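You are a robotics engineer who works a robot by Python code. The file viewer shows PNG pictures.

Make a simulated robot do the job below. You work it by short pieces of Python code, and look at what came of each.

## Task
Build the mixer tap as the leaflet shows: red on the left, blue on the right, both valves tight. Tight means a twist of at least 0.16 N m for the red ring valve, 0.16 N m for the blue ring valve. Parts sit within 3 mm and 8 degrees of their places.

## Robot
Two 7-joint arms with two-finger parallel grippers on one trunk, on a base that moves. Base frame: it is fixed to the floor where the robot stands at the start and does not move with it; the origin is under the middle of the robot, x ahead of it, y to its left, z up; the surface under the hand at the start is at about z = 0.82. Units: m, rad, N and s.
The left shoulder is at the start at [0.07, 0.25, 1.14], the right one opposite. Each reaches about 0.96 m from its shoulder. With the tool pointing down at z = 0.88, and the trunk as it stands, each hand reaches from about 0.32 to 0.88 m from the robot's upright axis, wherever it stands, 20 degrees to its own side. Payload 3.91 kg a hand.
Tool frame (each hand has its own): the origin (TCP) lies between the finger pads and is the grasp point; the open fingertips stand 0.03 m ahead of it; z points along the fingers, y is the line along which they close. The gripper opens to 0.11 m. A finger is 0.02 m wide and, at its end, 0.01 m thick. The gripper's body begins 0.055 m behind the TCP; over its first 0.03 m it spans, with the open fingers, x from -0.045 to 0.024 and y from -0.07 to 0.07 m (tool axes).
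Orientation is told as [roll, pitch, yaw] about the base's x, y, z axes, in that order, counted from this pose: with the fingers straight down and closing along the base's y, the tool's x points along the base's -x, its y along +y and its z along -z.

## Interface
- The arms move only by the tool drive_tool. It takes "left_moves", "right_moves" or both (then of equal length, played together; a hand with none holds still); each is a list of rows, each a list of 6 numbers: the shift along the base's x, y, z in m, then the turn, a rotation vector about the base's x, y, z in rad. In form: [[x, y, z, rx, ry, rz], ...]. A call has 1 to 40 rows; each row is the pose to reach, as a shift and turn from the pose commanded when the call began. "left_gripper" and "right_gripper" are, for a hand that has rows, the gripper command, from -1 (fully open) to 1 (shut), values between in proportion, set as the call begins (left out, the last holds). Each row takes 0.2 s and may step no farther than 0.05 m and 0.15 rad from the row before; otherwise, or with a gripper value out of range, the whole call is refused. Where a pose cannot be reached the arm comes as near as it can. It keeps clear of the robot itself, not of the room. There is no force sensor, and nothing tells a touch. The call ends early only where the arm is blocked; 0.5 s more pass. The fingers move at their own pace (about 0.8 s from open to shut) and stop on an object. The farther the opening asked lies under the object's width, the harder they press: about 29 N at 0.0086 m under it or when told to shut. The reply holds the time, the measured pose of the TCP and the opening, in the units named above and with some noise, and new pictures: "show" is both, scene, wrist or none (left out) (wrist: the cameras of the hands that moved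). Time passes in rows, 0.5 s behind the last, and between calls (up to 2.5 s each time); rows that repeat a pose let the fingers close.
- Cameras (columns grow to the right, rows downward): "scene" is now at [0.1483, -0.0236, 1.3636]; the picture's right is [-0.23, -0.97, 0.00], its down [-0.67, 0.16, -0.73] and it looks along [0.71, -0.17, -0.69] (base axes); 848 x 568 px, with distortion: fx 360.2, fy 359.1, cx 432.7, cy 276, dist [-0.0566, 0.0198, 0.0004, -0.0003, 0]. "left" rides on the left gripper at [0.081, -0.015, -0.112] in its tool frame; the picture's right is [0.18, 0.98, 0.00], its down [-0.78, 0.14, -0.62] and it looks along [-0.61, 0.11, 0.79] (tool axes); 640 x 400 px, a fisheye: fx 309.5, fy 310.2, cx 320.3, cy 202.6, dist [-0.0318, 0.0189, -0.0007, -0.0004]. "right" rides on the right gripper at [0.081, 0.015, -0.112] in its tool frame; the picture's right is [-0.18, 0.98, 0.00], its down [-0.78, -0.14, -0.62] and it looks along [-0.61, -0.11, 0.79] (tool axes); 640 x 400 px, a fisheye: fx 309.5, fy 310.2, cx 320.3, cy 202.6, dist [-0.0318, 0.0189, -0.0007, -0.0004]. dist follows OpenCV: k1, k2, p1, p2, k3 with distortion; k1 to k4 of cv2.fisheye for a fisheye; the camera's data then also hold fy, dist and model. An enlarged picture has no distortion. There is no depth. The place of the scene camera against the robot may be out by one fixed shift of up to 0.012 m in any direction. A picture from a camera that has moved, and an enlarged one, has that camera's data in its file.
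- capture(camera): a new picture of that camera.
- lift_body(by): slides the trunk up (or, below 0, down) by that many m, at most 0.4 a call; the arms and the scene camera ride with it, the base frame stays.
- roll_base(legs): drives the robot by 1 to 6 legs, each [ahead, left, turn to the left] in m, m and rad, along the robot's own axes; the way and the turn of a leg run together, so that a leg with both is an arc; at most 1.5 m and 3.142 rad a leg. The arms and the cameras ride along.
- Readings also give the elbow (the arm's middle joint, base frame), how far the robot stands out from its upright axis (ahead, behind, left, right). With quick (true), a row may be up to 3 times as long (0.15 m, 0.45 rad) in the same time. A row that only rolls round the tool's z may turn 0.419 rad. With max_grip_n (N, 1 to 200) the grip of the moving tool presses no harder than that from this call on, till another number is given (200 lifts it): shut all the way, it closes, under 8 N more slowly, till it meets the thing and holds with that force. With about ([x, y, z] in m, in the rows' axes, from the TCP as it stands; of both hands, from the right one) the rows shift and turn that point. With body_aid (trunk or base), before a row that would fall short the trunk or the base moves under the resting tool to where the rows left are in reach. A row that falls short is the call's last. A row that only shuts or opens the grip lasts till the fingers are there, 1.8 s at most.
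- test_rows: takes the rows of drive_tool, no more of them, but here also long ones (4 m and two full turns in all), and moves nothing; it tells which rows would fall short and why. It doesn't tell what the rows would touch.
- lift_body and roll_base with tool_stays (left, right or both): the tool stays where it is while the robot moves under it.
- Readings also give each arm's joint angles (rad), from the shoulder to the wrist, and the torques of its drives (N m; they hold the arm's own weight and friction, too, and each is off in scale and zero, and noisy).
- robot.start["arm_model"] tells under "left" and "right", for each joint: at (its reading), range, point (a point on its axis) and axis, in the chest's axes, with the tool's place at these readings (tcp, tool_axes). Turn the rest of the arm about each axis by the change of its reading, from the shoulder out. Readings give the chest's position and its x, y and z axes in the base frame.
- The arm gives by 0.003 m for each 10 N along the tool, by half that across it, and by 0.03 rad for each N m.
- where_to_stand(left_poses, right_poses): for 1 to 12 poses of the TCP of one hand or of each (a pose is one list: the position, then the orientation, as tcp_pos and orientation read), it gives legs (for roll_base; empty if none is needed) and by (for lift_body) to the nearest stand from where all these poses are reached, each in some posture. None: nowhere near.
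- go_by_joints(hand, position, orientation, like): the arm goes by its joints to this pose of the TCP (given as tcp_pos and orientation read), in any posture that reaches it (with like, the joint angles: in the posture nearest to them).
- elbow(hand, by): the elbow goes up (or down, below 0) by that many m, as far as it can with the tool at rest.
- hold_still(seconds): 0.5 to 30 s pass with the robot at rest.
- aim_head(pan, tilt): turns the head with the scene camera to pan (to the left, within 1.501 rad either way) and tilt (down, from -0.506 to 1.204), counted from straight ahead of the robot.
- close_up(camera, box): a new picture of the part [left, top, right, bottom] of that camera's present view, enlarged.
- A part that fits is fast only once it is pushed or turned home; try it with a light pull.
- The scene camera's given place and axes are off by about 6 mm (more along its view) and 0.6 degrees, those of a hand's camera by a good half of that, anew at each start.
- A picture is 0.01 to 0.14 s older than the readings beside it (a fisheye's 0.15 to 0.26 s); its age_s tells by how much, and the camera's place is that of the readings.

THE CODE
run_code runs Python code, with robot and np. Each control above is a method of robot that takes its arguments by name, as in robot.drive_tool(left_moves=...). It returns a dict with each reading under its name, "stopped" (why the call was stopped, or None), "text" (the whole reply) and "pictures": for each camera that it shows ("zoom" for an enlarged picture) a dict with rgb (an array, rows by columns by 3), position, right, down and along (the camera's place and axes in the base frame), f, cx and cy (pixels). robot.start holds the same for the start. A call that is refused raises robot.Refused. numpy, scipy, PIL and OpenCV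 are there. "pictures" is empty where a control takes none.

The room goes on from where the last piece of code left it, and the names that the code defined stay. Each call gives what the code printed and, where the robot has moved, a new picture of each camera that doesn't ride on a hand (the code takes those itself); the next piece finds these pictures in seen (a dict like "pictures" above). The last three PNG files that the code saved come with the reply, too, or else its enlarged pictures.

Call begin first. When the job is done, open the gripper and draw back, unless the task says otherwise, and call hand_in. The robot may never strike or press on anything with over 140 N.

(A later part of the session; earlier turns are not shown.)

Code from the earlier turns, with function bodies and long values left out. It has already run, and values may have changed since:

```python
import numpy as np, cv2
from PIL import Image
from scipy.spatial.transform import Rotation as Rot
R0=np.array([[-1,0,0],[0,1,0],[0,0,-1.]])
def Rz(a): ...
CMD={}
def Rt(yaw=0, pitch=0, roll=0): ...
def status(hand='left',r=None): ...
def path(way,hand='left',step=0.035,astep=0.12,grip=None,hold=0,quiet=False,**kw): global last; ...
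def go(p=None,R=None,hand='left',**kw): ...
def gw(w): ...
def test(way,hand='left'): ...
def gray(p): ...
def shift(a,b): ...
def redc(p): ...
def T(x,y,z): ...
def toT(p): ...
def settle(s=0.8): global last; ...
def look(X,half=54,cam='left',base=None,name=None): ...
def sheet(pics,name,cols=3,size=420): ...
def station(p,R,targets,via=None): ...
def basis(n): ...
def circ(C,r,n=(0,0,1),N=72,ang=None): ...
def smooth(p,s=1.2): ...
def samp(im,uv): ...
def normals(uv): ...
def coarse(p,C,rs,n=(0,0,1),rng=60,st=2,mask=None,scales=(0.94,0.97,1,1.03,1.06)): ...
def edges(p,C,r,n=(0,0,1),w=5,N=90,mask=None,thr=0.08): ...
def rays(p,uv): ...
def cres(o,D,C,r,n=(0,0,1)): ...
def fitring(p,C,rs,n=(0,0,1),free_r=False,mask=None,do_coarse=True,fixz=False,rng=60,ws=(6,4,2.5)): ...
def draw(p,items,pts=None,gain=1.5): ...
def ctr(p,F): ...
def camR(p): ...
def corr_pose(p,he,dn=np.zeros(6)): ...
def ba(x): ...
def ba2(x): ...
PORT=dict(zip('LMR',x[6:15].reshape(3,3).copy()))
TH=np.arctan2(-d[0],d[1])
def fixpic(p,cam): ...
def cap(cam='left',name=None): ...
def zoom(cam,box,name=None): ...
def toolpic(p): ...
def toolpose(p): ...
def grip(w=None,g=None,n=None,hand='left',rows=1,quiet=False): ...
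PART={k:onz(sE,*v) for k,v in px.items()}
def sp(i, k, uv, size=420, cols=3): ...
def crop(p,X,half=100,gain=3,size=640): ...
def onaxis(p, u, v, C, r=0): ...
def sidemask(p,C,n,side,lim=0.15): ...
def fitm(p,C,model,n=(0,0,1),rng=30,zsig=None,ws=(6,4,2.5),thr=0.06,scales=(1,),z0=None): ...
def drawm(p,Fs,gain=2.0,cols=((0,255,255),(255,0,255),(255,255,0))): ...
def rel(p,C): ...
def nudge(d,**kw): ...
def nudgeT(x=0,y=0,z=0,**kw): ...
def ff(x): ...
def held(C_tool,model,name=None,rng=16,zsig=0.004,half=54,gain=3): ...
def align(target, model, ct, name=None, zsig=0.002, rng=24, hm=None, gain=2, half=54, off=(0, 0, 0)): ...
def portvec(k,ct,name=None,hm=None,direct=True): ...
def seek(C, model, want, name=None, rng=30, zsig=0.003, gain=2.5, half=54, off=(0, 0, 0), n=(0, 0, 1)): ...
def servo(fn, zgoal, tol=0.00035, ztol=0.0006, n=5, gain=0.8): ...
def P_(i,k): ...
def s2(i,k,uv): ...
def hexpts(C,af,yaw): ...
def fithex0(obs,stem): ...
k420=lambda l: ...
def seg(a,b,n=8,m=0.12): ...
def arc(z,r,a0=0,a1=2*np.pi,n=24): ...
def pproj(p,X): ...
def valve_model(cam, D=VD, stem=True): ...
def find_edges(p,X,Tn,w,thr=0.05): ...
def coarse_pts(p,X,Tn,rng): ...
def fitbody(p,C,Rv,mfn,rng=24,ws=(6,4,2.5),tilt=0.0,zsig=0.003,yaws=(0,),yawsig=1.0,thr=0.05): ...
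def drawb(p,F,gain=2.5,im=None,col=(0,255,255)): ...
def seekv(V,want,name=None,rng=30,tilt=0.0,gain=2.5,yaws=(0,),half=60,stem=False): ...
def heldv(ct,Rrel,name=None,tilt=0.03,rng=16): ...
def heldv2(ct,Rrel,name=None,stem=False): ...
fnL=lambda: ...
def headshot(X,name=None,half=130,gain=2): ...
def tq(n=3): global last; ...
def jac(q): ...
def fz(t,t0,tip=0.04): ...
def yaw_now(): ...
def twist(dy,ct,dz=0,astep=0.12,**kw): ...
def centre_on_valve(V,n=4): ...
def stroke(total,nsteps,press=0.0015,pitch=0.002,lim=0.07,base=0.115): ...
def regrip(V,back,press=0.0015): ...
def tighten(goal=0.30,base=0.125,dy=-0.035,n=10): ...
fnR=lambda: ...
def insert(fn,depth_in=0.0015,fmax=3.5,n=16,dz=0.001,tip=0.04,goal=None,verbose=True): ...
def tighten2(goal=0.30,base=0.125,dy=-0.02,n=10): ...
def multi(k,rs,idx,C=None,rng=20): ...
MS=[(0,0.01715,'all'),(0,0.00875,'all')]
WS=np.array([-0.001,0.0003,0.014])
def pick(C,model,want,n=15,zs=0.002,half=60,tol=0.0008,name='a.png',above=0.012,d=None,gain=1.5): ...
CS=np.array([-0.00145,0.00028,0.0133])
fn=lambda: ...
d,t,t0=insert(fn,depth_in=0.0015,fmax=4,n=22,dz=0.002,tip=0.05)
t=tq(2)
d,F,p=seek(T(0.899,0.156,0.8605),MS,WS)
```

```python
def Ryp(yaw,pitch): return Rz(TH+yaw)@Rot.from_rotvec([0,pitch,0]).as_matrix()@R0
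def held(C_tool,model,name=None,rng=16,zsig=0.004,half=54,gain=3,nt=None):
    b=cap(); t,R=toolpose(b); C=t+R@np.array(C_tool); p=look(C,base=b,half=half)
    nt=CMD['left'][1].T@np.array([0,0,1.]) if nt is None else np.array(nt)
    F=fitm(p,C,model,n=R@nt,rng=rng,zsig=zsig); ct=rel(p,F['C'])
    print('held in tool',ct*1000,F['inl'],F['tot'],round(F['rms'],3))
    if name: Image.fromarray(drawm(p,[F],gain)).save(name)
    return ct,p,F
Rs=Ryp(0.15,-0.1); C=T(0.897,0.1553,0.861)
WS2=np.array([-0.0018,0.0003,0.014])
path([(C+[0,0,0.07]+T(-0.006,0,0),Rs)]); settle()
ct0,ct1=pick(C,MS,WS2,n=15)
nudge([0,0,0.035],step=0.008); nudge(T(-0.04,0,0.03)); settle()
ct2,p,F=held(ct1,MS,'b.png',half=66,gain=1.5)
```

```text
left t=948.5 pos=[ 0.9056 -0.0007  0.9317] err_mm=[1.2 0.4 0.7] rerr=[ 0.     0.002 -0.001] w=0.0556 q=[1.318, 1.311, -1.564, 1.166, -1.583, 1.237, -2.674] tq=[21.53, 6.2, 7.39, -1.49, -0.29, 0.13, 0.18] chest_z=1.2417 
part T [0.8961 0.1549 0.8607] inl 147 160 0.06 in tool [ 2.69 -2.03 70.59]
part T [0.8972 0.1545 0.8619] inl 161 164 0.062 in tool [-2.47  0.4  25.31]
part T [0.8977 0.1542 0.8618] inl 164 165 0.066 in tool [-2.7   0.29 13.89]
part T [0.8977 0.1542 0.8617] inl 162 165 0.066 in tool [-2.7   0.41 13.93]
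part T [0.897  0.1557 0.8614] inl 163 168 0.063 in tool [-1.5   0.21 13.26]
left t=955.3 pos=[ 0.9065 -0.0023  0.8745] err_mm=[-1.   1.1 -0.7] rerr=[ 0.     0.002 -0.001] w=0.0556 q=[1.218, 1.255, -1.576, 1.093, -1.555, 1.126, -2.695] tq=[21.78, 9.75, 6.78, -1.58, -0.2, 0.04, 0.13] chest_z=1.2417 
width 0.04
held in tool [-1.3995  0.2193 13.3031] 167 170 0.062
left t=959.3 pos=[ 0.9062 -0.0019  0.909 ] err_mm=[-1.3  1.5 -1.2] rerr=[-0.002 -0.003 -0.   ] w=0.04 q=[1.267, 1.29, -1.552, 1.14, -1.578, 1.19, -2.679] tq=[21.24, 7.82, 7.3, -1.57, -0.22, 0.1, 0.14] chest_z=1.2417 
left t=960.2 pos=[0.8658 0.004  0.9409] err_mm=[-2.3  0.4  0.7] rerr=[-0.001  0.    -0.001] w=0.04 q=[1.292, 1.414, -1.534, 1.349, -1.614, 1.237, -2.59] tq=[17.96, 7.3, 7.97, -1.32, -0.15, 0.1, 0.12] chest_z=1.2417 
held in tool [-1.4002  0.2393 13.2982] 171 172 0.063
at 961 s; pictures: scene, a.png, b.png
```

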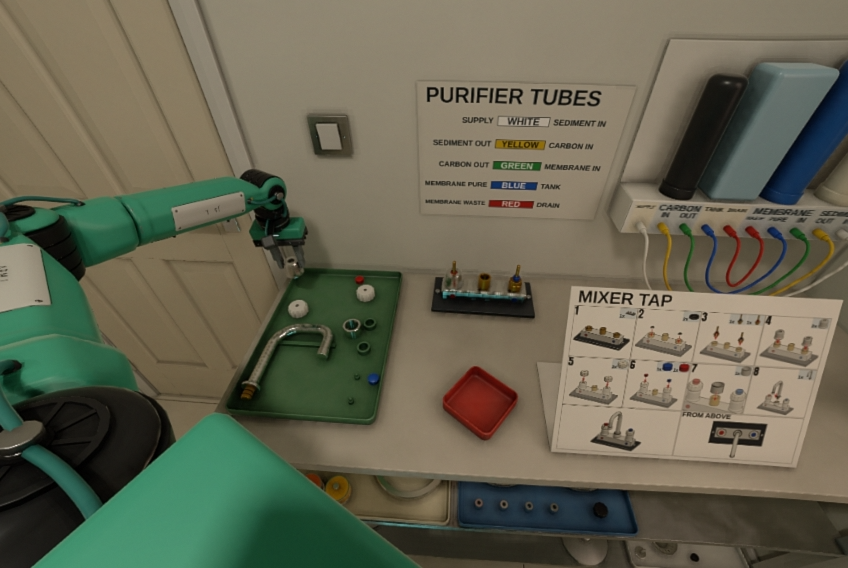

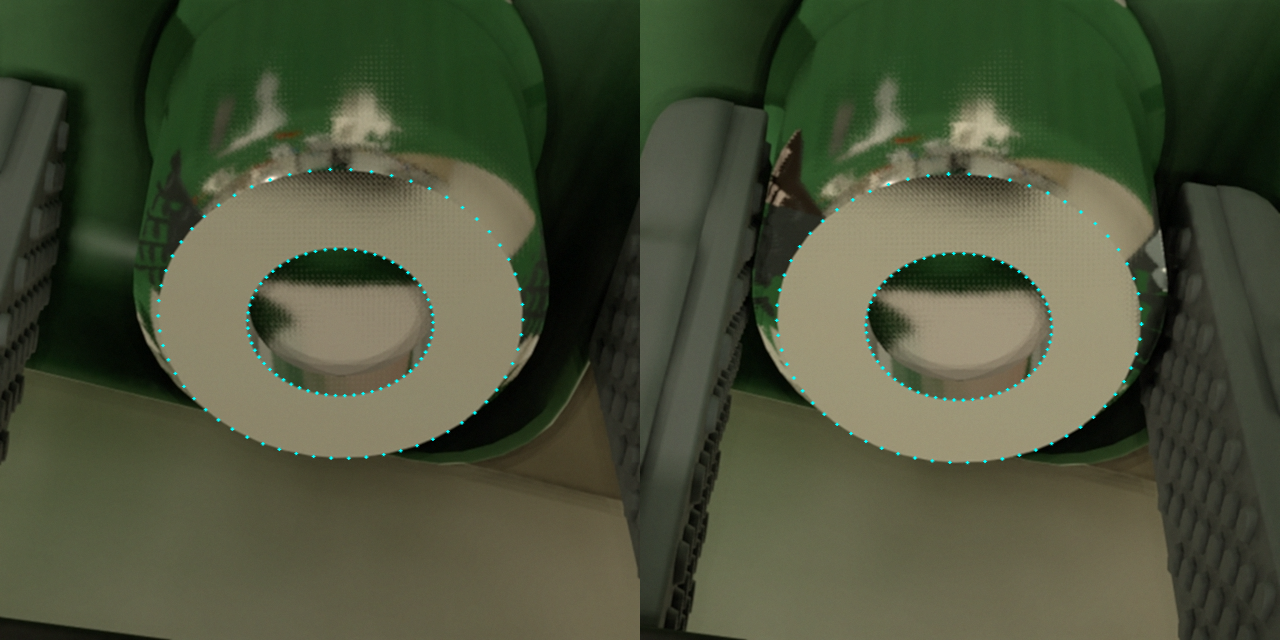

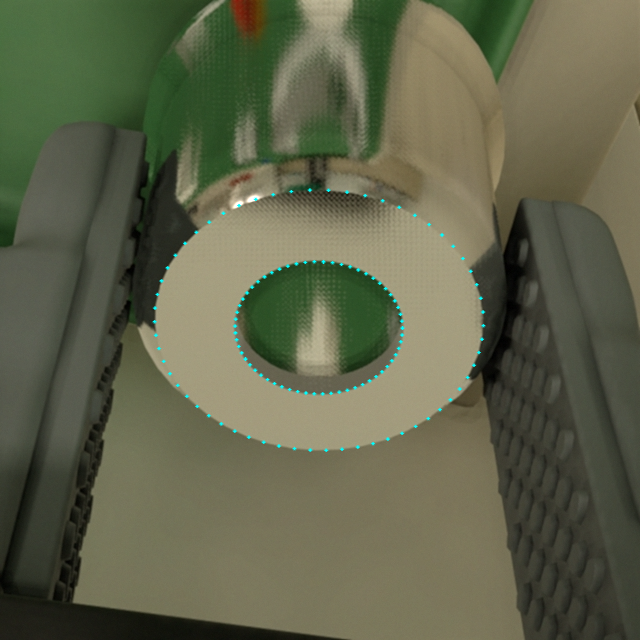

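```python
CS=ct2.copy(); CSb=CS+CMD['left'][1].T@np.array([0,0,-0.0382])
Rs=Ryp(0,-0.1); off=Rs@CSb
path([(T(0.80,0.08,1.0),None),(T(0.80,-0.36,1.01),Rs),(PORT['R']+[0,0,0.075]-off,None),(PORT['R']+[0,0,0.064]-off,None)]); settle()
ct2,p,F=held(CS,MS,half=66)
fn=lambda:portvec('R',CSb,direct=False)
d=servo(fn,0.060,n=2,gain=0.6,tol=0.0015,ztol=0.003)
nudge(d*[.5,.5,0]+[0,0,d[2]+0.022],step=0.01); settle()
d=servo(fn,0.013,n=4,gain=0.5,tol=0.0008,ztol=0.0015)
c=headshot(PORT['R']+[0,0,0.02],'a.png',130)
```

```text
left t=966.3 pos=[ 0.793  -0.5336  0.9961] err_mm=[-0.3  2.2 -1. ] rerr=[-0.002 -0.002 -0.   ] w=0.04 q=[1.463, 0.429, -1.499, 1.014, -1.758, 1.484, -2.1] tq=[40.41, 0.6, 6.88, 0.17, -0.31, 0.01, 0.16] chest_z=1.2398 
held in tool [-1.4515  0.2607 13.3748] 168 173 0.069
viaM [ -1.73  -1.33 -62.47] (174)
viaM [  0.35  -0.13 -60.85] (174)
left t=968.4 pos=[ 0.7915 -0.5345  0.9946] err_mm=[ 0.1  2.3 -0.1] rerr=[-0.002 -0.002 -0.   ] w=0.04 q=[1.461, 0.429, -1.499, 1.021, -1.759, 1.482, -2.093] tq=[40.44, 0.02, 7.09, 0.0, -0.25, 0.1, 0.16] chest_z=1.2398 
left t=969.6 pos=[ 0.7887 -0.5345  0.9564] err_mm=[-2.9  2.4  0.6] rerr=[-0.002 -0.002 -0.   ] w=0.04 q=[1.412, 0.422, -1.515, 1.007, -1.778, 1.429, -2.091] tq=[39.81, -0.33, 7.08, 0.0, -0.18, -0.02, 0.09] chest_z=1.2398 
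viaM [  2.64  -0.29 -22.59] (177)
viaM [ -0.82   0.89 -12.96] (177)
viaM [ -0.28  -0.24 -12.99] (175)
left t=973.2 pos=[ 0.7926 -0.5355  0.9472] err_mm=[-1.2  1.6  1. ] rerr=[-0.002 -0.002 -0.   ] w=0.04 q=[1.401, 0.412, -1.517, 0.983, -1.782, 1.414, -2.103] tq=[40.54, -0.08, 6.8, 0.11, -0.26, 0.08, 0.16] chest_z=1.2398
at 973 s; pictures: scene, a.png
```

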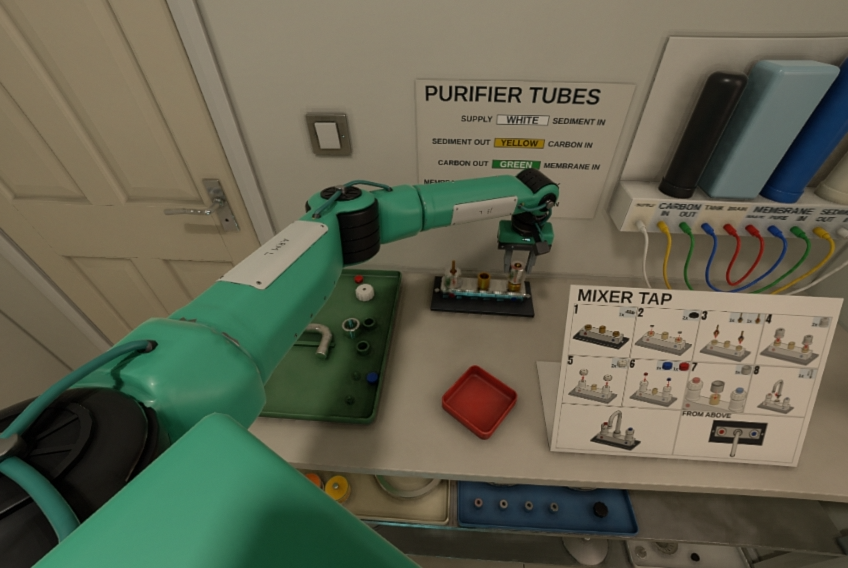

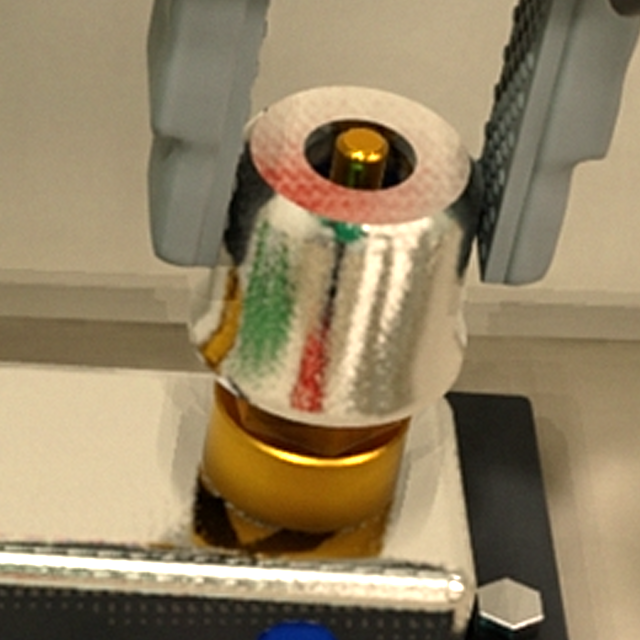

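```python
d,t,t0=insert(fn,depth_in=0.0022,fmax=5,n=26,dz=0.002,tip=0.05)
c=headshot(PORT['R']+[0,0,0.01],'a.png',130)
ct2,p,F=held(CS,MS,'b.png',half=66,gain=1.5)
if d[2]>0.0162:
    nudge([0,0,0.0012],quiet=True); grip(0.054); settle()
    d,F,p=seek(PORT['R']+[0,0,0.0215],MS,WS,'b.png',gain=1.5,half=66)
    nudge([0,0,0.075],step=0.015)
```

```text
viaM [ -0.26  -0.17 -13.03] (178)
viaM [-1.08 -0.18 -9.81] (177)
   cmd z 0.9442 F [ 0.1 -0.   0.1]
viaM [-0.86  0.07 -7.68] (175)
   cmd z 0.9422 F [0.  0.  0.2]
viaM [ 0.22  0.12 -5.75] (175)
   cmd z 0.9402 F [ 0.   0.1 -0.1]
viaM [-0.37  1.28 -3.45] (175)
   cmd z 0.9382 F [-0.2  0.1  0.7]
viaM [-0.32  0.35 -3.12] (172)
   cmd z 0.9382 F [ 0.  0. -0.]
viaM [-0.18 -0.59 -2.01] (171)
   cmd z 0.9362 F [-0.   0.1  0.2]
viaM [ 0.13 -0.47  0.05] (170)
   cmd z 0.9342 F [-0. -0.  0.]
viaM [ 0.09 -0.42  2.4 ] (171)
   cmd z 0.9322 F [ 0.4 -0.  -0.2]
viaM [-0.23 -0.01  4.27] (171)
   cmd z 0.9302 F [-0.   0.   0.3]
viaM [-1.01  0.07  5.85] (171)
   cmd z 0.9282 F [-0.1 -0.1  0.2]
viaM [-0.96  0.13  8.17] (169)
   cmd z 0.9262 F [-0.  -0.1 -0. ]
viaM [-0.67  0.27 10.25] (170)
   cmd z 0.9242 F [-0.1 -0.   0.3]
viaM [-0.48 -0.68 11.74] (172)
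   cmd z 0.9222 F [-0.   0.   0.4]
viaM [-0.32  0.42 13.95] (172)
   cmd z 0.9202 F [ 0.  -0.   0.2]
viaM [ 0.07  0.17 15.5 ] (170)
   cmd z 0.9182 F [-0.1  0.1  0.5]
viaM [ 0.27 -0.25 16.75] (172)
   cmd z 0.9162 F [2.5 0.4 2.8]
viaM [ 0.28 -0.2  16.75] (173)
   cmd z 0.9142 F [2.5 0.7 5. ]
viaM [ 0.23 -0.2  16.86] (172)
   cmd z 0.9122 F [2.3 1.3 8.8]
held in tool [-1.6128  0.2898 13.565 ] 152 157 0.051
left t=1002.9 pos=[ 0.792  -0.5374  0.9139] err_mm=[-0.6 -0.7  0.5] rerr=[0.003 0.001 0.002] w=0.0547 q=[1.361, 0.391, -1.531, 0.941, -1.794, 1.372, -2.117] tq=[40.42, 0.94, 6.66, 0.45, -0.26, 0.12, 0.19] chest_z=1.2405 
part T [ 0.8775 -0.3897  0.9038] inl 148 154 0.052 in tool [-2.57  0.64 10.83]
left t=1005.1 pos=[ 0.7929 -0.5342  0.9895] err_mm=[0.3 2.5 1.1] rerr=[0.003 0.001 0.002] w=0.0547 q=[1.457, 0.424, -1.506, 1.009, -1.758, 1.478, -2.098] tq=[39.76, -0.53, 6.96, -0.17, -0.16, 0.15, 0.12] chest_z=1.2406
at 1005 s; pictures: scene, a.png, b.png
```

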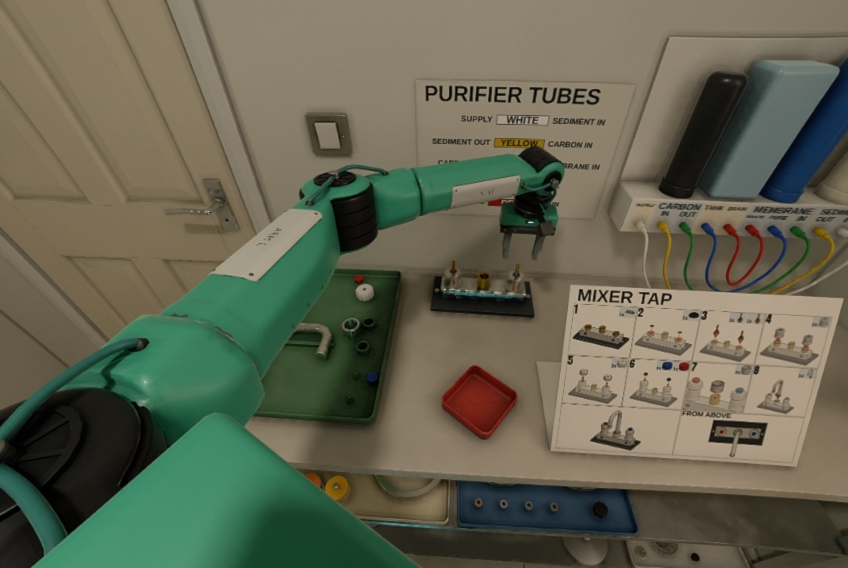

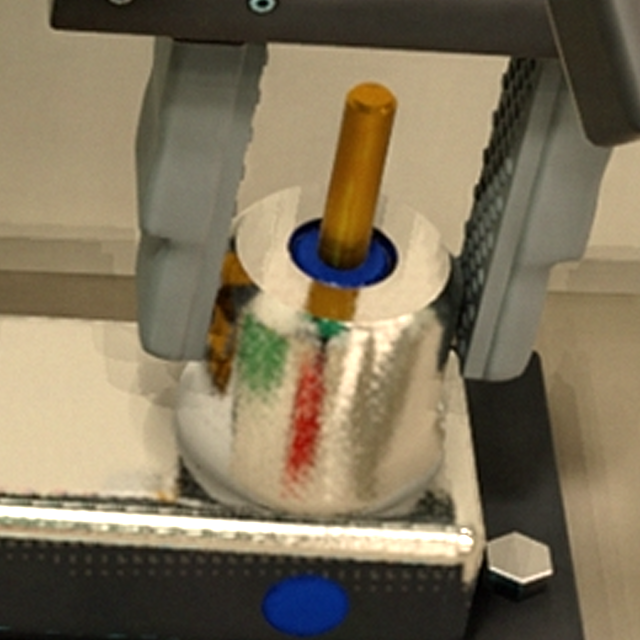

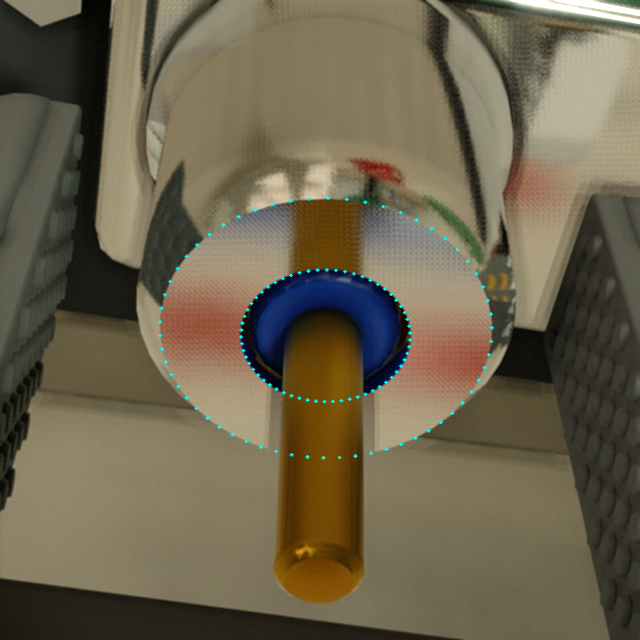

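```python
z=zoom('scene',[670,385,812,480]); 
im=np.asarray(z['rgb']).astype(np.uint8); Image.fromarray(cv2.resize(im[120:480,200:680],None,fx=3,fy=3,interpolation=cv2.INTER_CUBIC)).save('a.png')
X,rr,i2=multi('h2',[0.0190,0.00445],range(5),C=T(0.8529,-0.0205,0.8465),rng=12)
sheet(i2,'b.png',cols=5,size=380)
```

```text
h2 [ 0.8529 -0.0205  0.8466] [0.0006, 0.0002, 0.0013, 0.0012, 0.0007] [163, 151, 164, 164, 158] radii mm [[19.18, 4.46], [19.16, 4.43], [19.17, 4.48], [19.2, 4.48], [19.11, 4.41]]
at 1005 s; pictures: a.png, b.png
```

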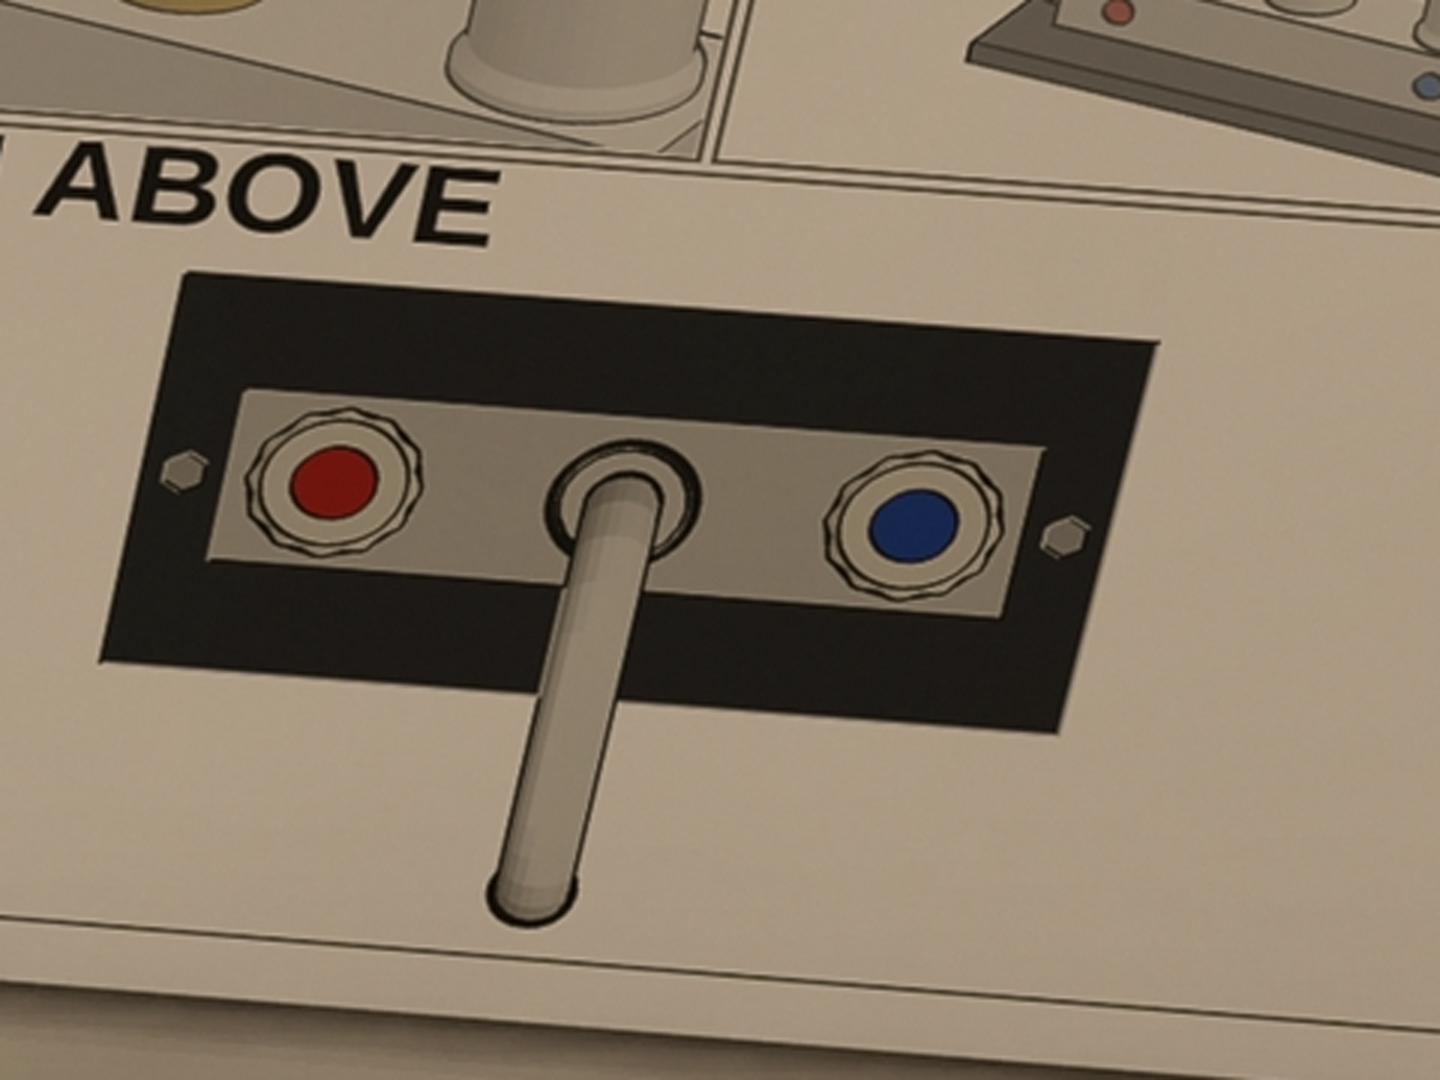

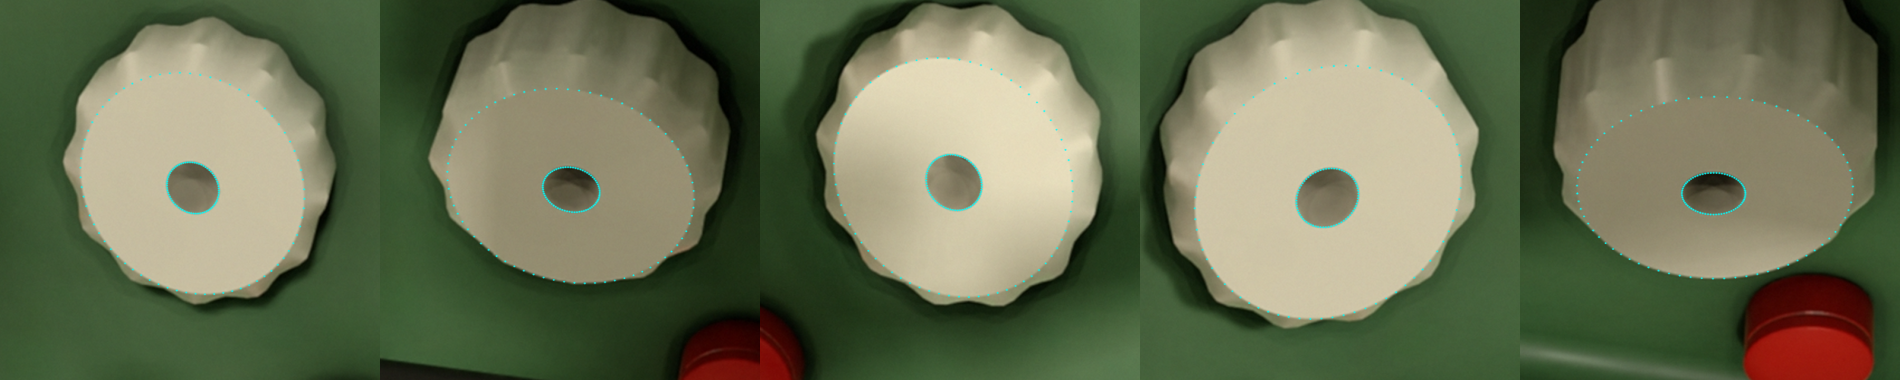

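```python
MH=[(0,0.01917,'all'),(0,0.00445,'all')]
def ribphase(p,C,dz=-0.0045,n=(0,0,1)):
    # silhouette radius of the far side, on the plane of the ribs' top
    im=smooth(p); n=np.array(n,float); v=toT(np.array(p['position'])-C); ph=np.arctan2(v[1],v[0])
    ang=ph+np.pi+np.linspace(-1.57,1.57,181); rr=np.arange(0.0198,0.026,0.00005); R_=[]
    for a in ang:
        X=C+n*dz+rr[:,None]*T(np.cos(a),np.sin(a),0); g=samp(im,pproj(p,X))[:,0]; R_.append(rr[np.argmin(np.gradient(g))])
    R_=np.array(R_); A=np.stack([np.ones_like(ang),np.cos(ang),np.sin(ang),np.cos(2*ang),np.sin(2*ang),np.cos(12*ang),np.sin(12*ang)],1)
    c=np.linalg.lstsq(A,R_,rcond=None)[0]
    return (np.degrees(np.arctan2(c[6],c[5])/12)+15)%30-15,np.hypot(c[5],c[6])*1000,R_.max()*1000
PART['h2']=T(0.8529,-0.0205,0.8466); PART['h1']=T(0.7825,0.1323,0.8466)
for k,ii in (('h2',(0,2,3)),('h1',(0,2))):
    for i in ii:
        p=P_(i,k); F=fitm(p,PART[k],MH,rng=16,zsig=0.001); print(k,i,toT(F['C']),F['inl'],ribphase(p,F['C']))
```

```text
h2 0 [ 0.8524 -0.02    0.8466] 165 (np.float64(2.709259694651646), np.float64(0.7002275645588534), np.float64(23.2000000000001))
h2 2 [ 0.852  -0.0214  0.8463] 166 (np.float64(2.702241103385667), np.float64(0.6841183117196296), np.float64(23.2000000000001))
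h2 3 [ 0.8538 -0.0208  0.8473] 166 (np.float64(2.7112167413005217), np.float64(0.706755491640737), np.float64(23.2000000000001))
h1 0 [0.7822 0.1323 0.8466] 165 (np.float64(7.274698844214392), np.float64(0.6972868810951061), np.float64(23.2000000000001))
h1 2 [0.7816 0.1307 0.8464] 165 (np.float64(6.578054051154961), np.float64(0.3954415160313429), np.float64(23.450000000000106))
at 1005 s; pictures: none, as the robot has not moved
```

```python
WH=np.array([-0.001,0.0003,0.0135])
path([(T(0.81,-0.37,1.01),None),(T(0.81,-0.06,1.0),Rt(np.radians(2.7))),(PART['h2']+[0,0,0.11],None),(PART['h2']+[0,0,0.06],None)],grip=gw(0.062)); settle()
ct0,ct1=pick(PART['h2'],MH,WH,n=25,half=66)
nudge([0,0,0.03],step=0.008); settle()
ct2,p,F=held(ct1,MH,'b.png',half=70,gain=1.5); print(ribphase(p,F['C']))
```

```text
left t=1009.3 pos=[ 0.8356 -0.1655  0.906 ] err_mm=[-0.9  2.1 -0.6] rerr=[0.001 0.004 0.001] w=0.0614 q=[1.292, 1.154, -1.536, 1.389, -1.641, 1.333, -2.4] tq=[26.08, 5.73, 7.94, -0.45, -0.19, 0.14, 0.14] chest_z=1.2362 
part T [ 0.8527 -0.021   0.8456] inl 155 158 0.043 in tool [-0.07 -1.53 59.38]
part T [ 0.8534 -0.0201  0.8469] inl 166 167 0.046 in tool [-0.53  0.63 25.26]
part T [ 0.8525 -0.0217  0.8478] inl 163 168 0.046 in tool [-0.31  0.96 14.48]
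part T [ 0.8523 -0.0191  0.8472] inl 165 169 0.051 in tool [-1.13 -0.03 13.98]
left t=1014.9 pos=[ 0.8335 -0.1675  0.8628] err_mm=[-1.3  1.2  2.3] rerr=[0.001 0.004 0.001] w=0.0614 q=[1.223, 1.121, -1.548, 1.342, -1.653, 1.253, -2.407] tq=[26.19, 6.75, 7.56, -0.39, -0.17, 0.13, 0.16] chest_z=1.2362 
width 0.0439
held in tool [-0.6576  0.2402 13.3727] 157 163 0.054
left t=1018.3 pos=[ 0.8328 -0.1681  0.8916] err_mm=[-2.   0.6  1.1] rerr=[-0.    -0.002  0.003] w=0.0439 q=[1.26, 1.145, -1.531, 1.384, -1.656, 1.304, -2.393] tq=[24.99, 5.81, 7.91, -0.6, -0.12, 0.14, 0.1] chest_z=1.2362 
held in tool [-0.5988  0.2391 13.2621] 156 163 0.054
(np.float64(4.508006954091439), np.float64(0.5438230140174256), np.float64(23.450000000000106))
at 1019 s; pictures: scene, a.png, b.png
```

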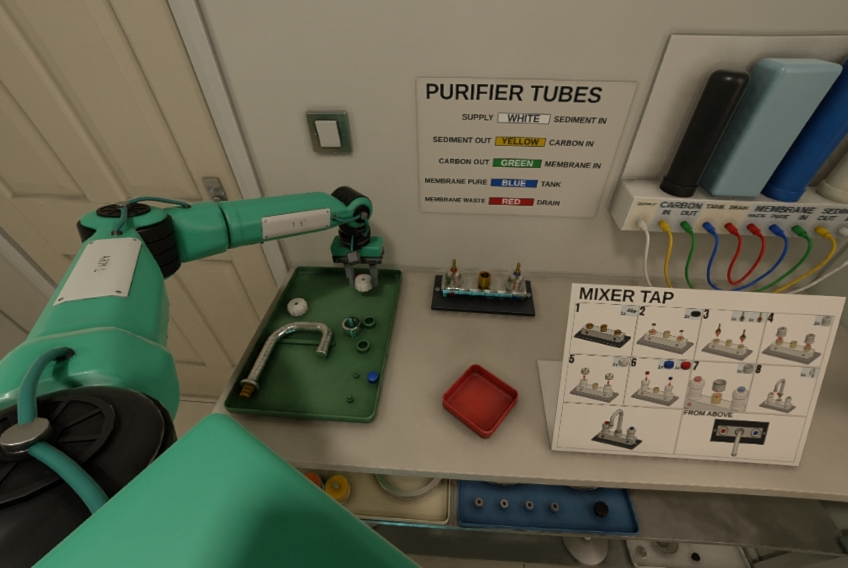

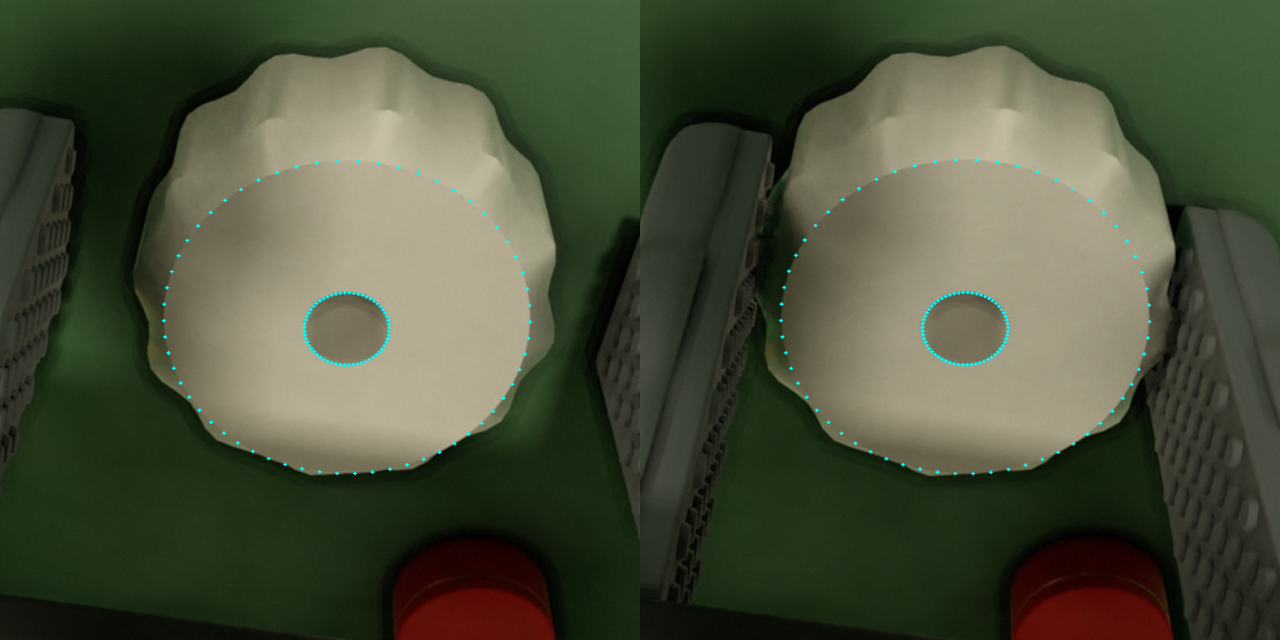

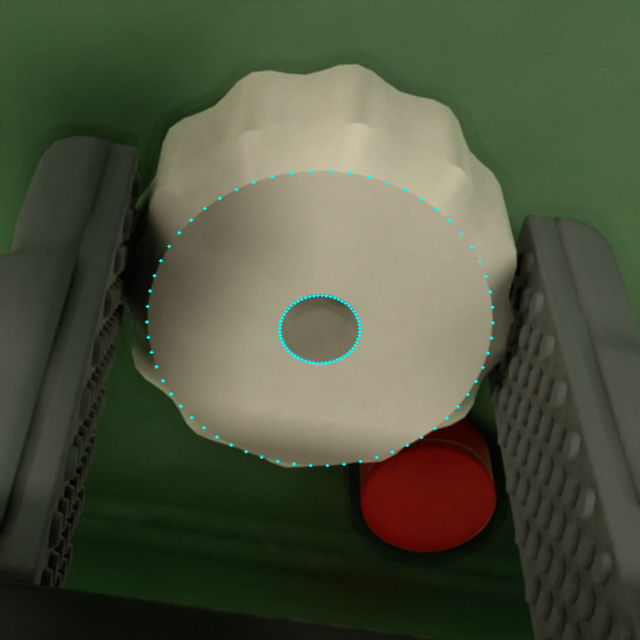

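```python
CH=np.array([-0.00065,0.00025,0.0133]); CHb=CH+[0,0,0.0241]; HS=0.0537
yH=np.radians(-1.0)
path([(T(0.83,-0.04,0.99),None),(T(0.83,-0.2,1.0),Rt(yH)),(PORT['L']+[0,0,0.115],None),(PORT['L']+[0,0,0.102],None)]); settle()
ct2,p,F=held(CH,MH,half=70)
def fnS(k,ct):
    def f():
        d=portvec(k,ct,direct=False)+[0,0,HS]; return d
    return f
fn=fnS('L',CHb)
d=servo(fn,0.005,n=2,gain=0.6,tol=0.0008,ztol=0.0015)
d=servo(fn,0.0018,n=6,gain=0.5,tol=0.0005,ztol=0.0008)
c=headshot(PORT['L']+[0,0,0.05],'a.png',130)
```

```text
left t=1021.7 pos=[ 0.8175 -0.3882  0.9824] err_mm=[-4.5  0.1 -1.5] rerr=[0.004 0.001 0.003] w=0.0439 q=[1.433, 0.737, -1.485, 1.222, -1.667, 1.527, -2.222] tq=[35.97, 1.42, 7.8, 0.13, -0.26, 0.05, 0.18] chest_z=1.2346 
held in tool [-0.6667  0.2532 13.3734] 161 164 0.042
viaM [  1.22   0.5  -62.91] (167)
viaM [  0.08  -0.01 -59.52] (167)
left t=1023.7 pos=[ 0.8208 -0.3883  0.9805] err_mm=[-2.  -0.2  0.8] rerr=[0.005 0.001 0.003] w=0.0439 q=[1.428, 0.737, -1.487, 1.215, -1.667, 1.524, -2.227] tq=[35.86, 1.59, 7.71, -0.12, -0.16, 0.15, 0.15] chest_z=1.2344 
viaM [  0.07  -0.   -59.51] (167)
viaM [  0.02  -1.65 -56.29] (169)
viaM [ -0.32  -0.42 -55.6 ] (169)
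viaM [ -1.47  -0.78 -55.45] (169)
viaM [ -1.48  -0.82 -55.58] (167)
viaM [ -0.6   -0.22 -55.11] (169)
viaM [  0.3    0.37 -56.  ] (169)
left t=1032.2 pos=[ 0.8195 -0.3885  0.9748] err_mm=[-1.1  1.2 -0.6] rerr=[0.005 0.001 0.003] w=0.0439 q=[1.422, 0.735, -1.487, 1.213, -1.67, 1.517, -2.227] tq=[35.77, 1.47, 7.83, 0.05, -0.15, 0.12, 0.13] chest_z=1.2344
at 1032 s; pictures: scene, a.png
```

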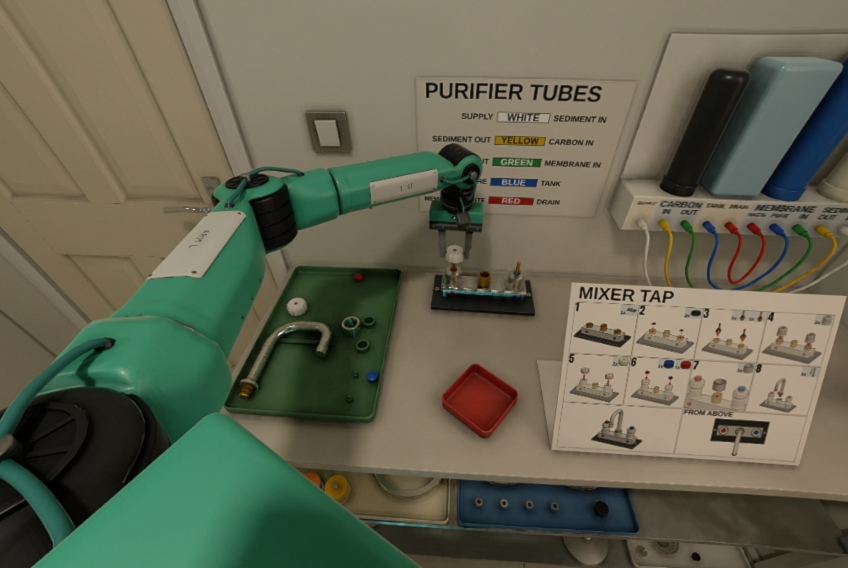

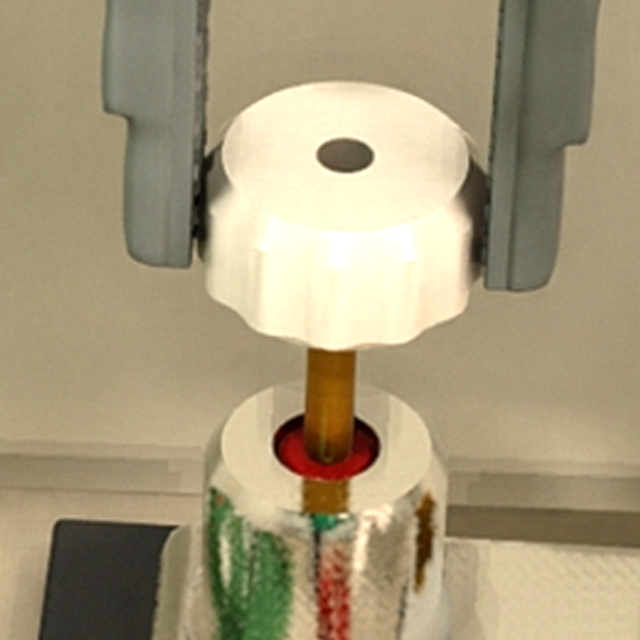

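```python
d,t,t0=insert(fn,depth_in=0.003,fmax=5,n=14,dz=0.0013,tip=0.035,goal=0.009)
print(d)
c=headshot(PORT['L']+[0,0,0.05],'a.png',130)
ct2,p,F=held(CH,MH,'b.png',half=70,gain=1.5)
```

```text
viaM [  0.3    0.42 -55.93] (169)
viaM [  0.19   0.03 -54.59] (167)
   cmd z 0.9741 F [-0.  -0.1 -0.2]
viaM [  0.09   0.02 -53.09] (167)
   cmd z 0.9728 F [-0.1 -0.1 -0. ]
viaM [ -0.18   0.28 -51.87] (167)
   cmd z 0.9715 F [ 0.3  0.4 -0.1]
viaM [ -0.27  -0.13 -50.14] (167)
   cmd z 0.9702 F [-0.1 -0.1 -0.3]
viaM [ -0.44   0.36 -48.79] (167)
   cmd z 0.9689 F [-0.1  0.2 -0.2]
viaM [  0.19  -0.05 -48.81] (168)
   cmd z 0.9676 F [1.2 0.2 0.4]
viaM [  0.1    0.17 -46.45] (170)
   cmd z 0.9663 F [ 0.3  0.6 -0.3]
viaM [ -0.05   0.25 -45.27] (169)
   cmd z 0.965 F [0.6 1.2 0.2]
viaM [ -0.15  -0.15 -44.05] (169)
   cmd z 0.9637 F [-0.  -0.1  0. ]
[-0.0002 -0.0001  0.0096]
held in tool [-0.6672  0.2497 13.3803] 160 163 0.041
at 1047 s; pictures: scene, a.png, b.png
```

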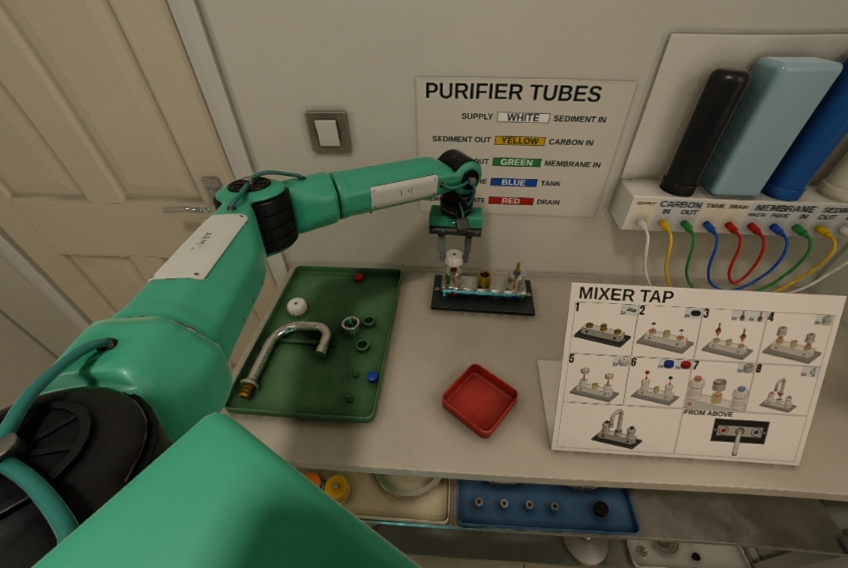

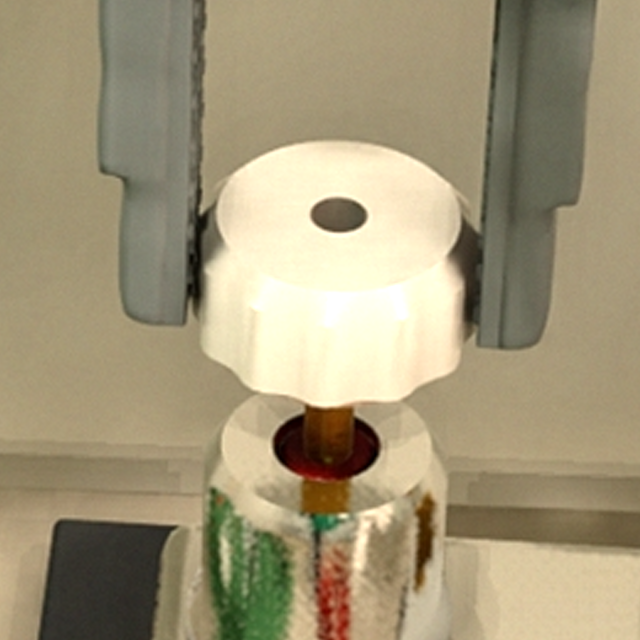

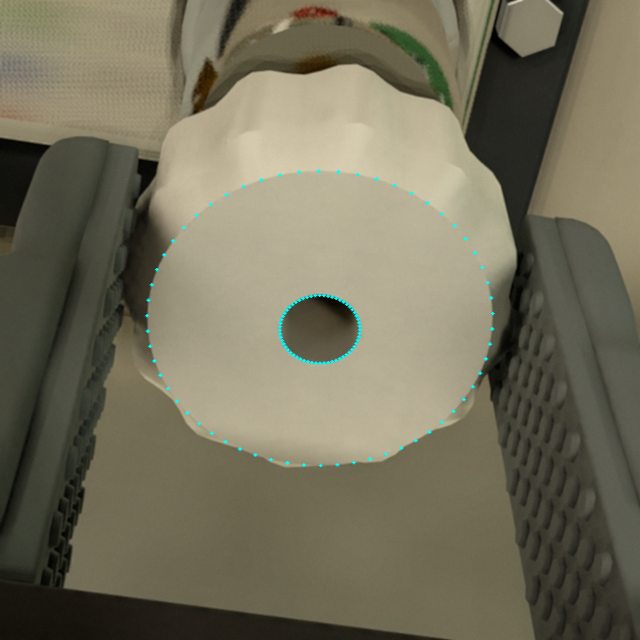

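```python
def press(fn,t0,fmax,n,dz,tip=0.035,goal=None):
    t=tq(2); d=fn()
    for i in range(n):
        f=fz(t,t0,tip)
        if f[2]>fmax or (goal is not None and d[2]>=goal): break
        nudge(T(f[0],f[1],0)*0.00008+d*[.15,.15,0]+[0,0,-dz],quiet=True); t=tq(2); d=fn(); print('   cmd z',round(CMD['left'][0][2],4),'F',fz(t,t0,tip))
    return d,t
d,t=press(fn,t0,5,14,0.002)
c=headshot(PORT['L']+[0,0,0.03],'a.png',130)
ct2,p,F=held(CH,MH,'b.png',half=70,gain=1.5)
```

```text
viaM [ -0.16  -0.19 -44.12] (168)
viaM [ -0.08  -0.59 -41.74] (164)
   cmd z 0.9617 F [-0.  -0.1 -0.1]
viaM [ -0.17  -0.07 -39.41] (167)
   cmd z 0.9597 F [ 0.1 -0.   0. ]
viaM [ -0.18  -0.56 -37.32] (171)
   cmd z 0.9577 F [ 0.  -0.   0.1]
viaM [ -0.5    0.24 -35.5 ] (174)
   cmd z 0.9557 F [-0.  -0.1 -0.2]
viaM [  0.15  -0.15 -33.22] (173)
   cmd z 0.9537 F [1.2 0.2 0.6]
viaM [  0.13   0.12 -31.12] (171)
   cmd z 0.9517 F [0.4 0.5 0. ]
viaM [  0.17  -0.45 -29.49] (170)
   cmd z 0.9497 F [-0. -0. -0.]
viaM [ -0.01   0.   -27.33] (171)
   cmd z 0.9477 F [ 0.  -0.1 -0.1]
viaM [ -0.21   0.3  -25.91] (173)
   cmd z 0.9457 F [0.4 0.7 0.1]
viaM [ -0.31  -0.04 -23.52] (173)
   cmd z 0.9437 F [-0.1 -0.1 -0.3]
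viaM [ -0.37   0.35 -21.4 ] (172)
   cmd z 0.9417 F [-0.   0.1 -0.3]
viaM [ -0.27   0.27 -21.07] (172)
   cmd z 0.9397 F [ 0.2 -0.7  2.7]
viaM [ -0.18   0.33 -21.1 ] (171)
   cmd z 0.9377 F [1.8 1.2 7.4]
held in tool [-0.7308  0.2736 13.5253] 134 141 0.06
at 1068 s; pictures: scene, a.png, b.png
```

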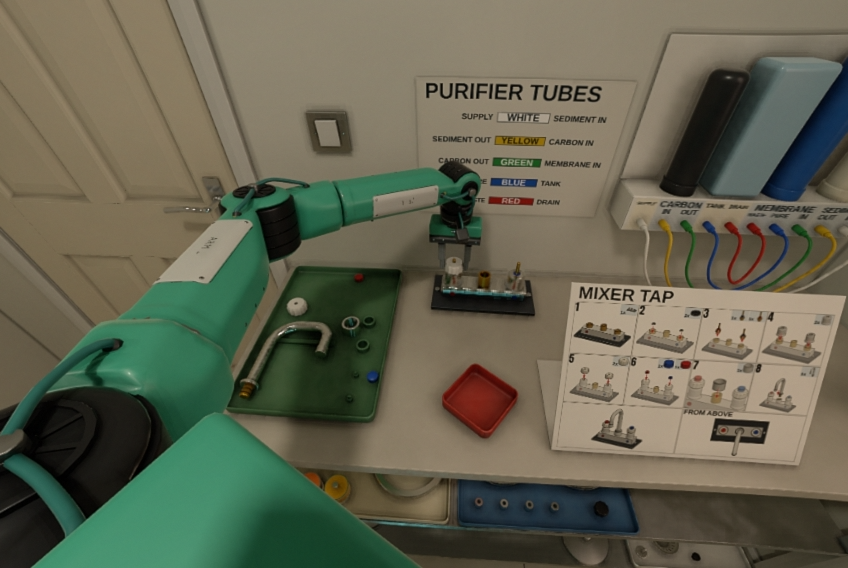

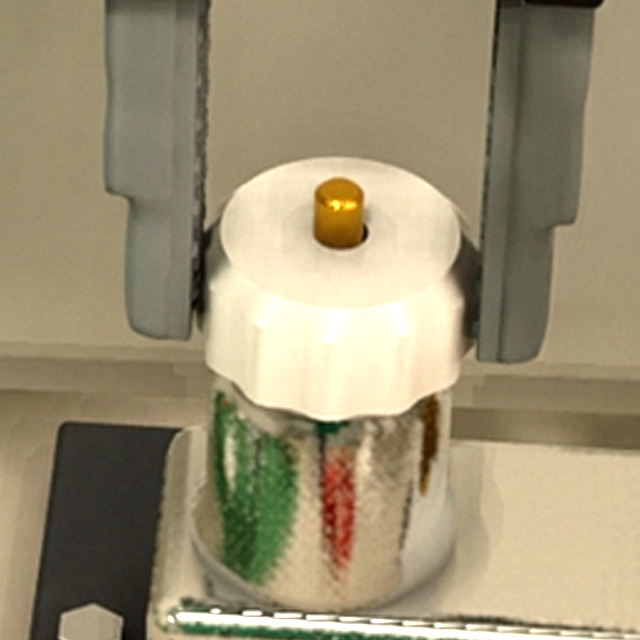

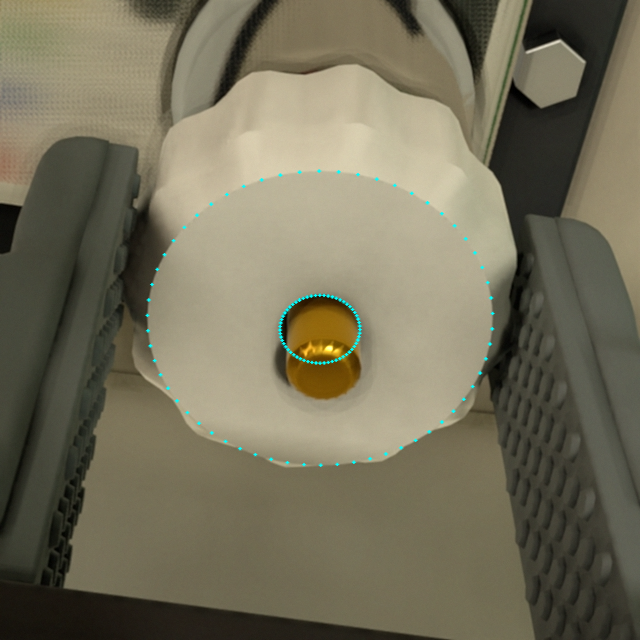

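```python
d,t=press(fn,t0,14,4,0.0012)
def pull(fn,t0,n=8,dz=0.0015,tip=0.035,rise=0.0012,fmin=-4):
    d0=fn()
    for i in range(n):
        nudge([0,0,dz],quiet=True); t=tq(2); d=fn(); f=fz(t,t0,tip); print('   F',f)
        if f[2]<fmin or d[2]<d0[2]-rise: break
    return d,f
d,f=pull(fn,t0)
ct2,p,F=held(CH,MH,half=70)
```

```text
viaM [ -0.17   0.32 -21.11] (171)
viaM [ -0.06   0.32 -21.03] (171)
   cmd z 0.9365 F [2.2 0.2 8.9]
viaM [ -0.3    0.34 -20.9 ] (172)
   cmd z 0.9353 F [ 0.4  0.3 10.5]
viaM [ -0.34   0.34 -20.85] (172)
   cmd z 0.9341 F [ 0.2 -0.6 14. ]
viaM [ -0.35   0.33 -20.89] (173)
   cmd z 0.9329 F [-0.1 -0.4 15.9]
viaM [ -0.35   0.32 -20.9 ] (173)
viaM [ -0.36   0.33 -20.87] (172)
   F [ 0.1 -0.7 14.2]
viaM [ -0.38   0.33 -20.85] (171)
   F [ 0.4 -1.3 10.3]
viaM [ -0.35   0.32 -20.91] (171)
   F [ 0.2 -0.1  8.7]
viaM [ -0.38   0.33 -20.88] (171)
   F [ 0.2 -0.3  6.9]
viaM [ -0.29   0.11 -21.09] (171)
   F [ 0.3 -0.9  3.3]
viaM [ -0.08  -0.69 -21.96] (173)
   F [ 0.1 -0.4  0.3]
viaM [ -0.09  -0.43 -23.1 ] (173)
   F [ 2.  -1.9 -1.1]
held in tool [-0.8057  0.263  13.5631] 126 137 0.051
at 1084 s; pictures: scene, 2754_zoom.png, 2755_zoom.png, 2757_zoom.png
```

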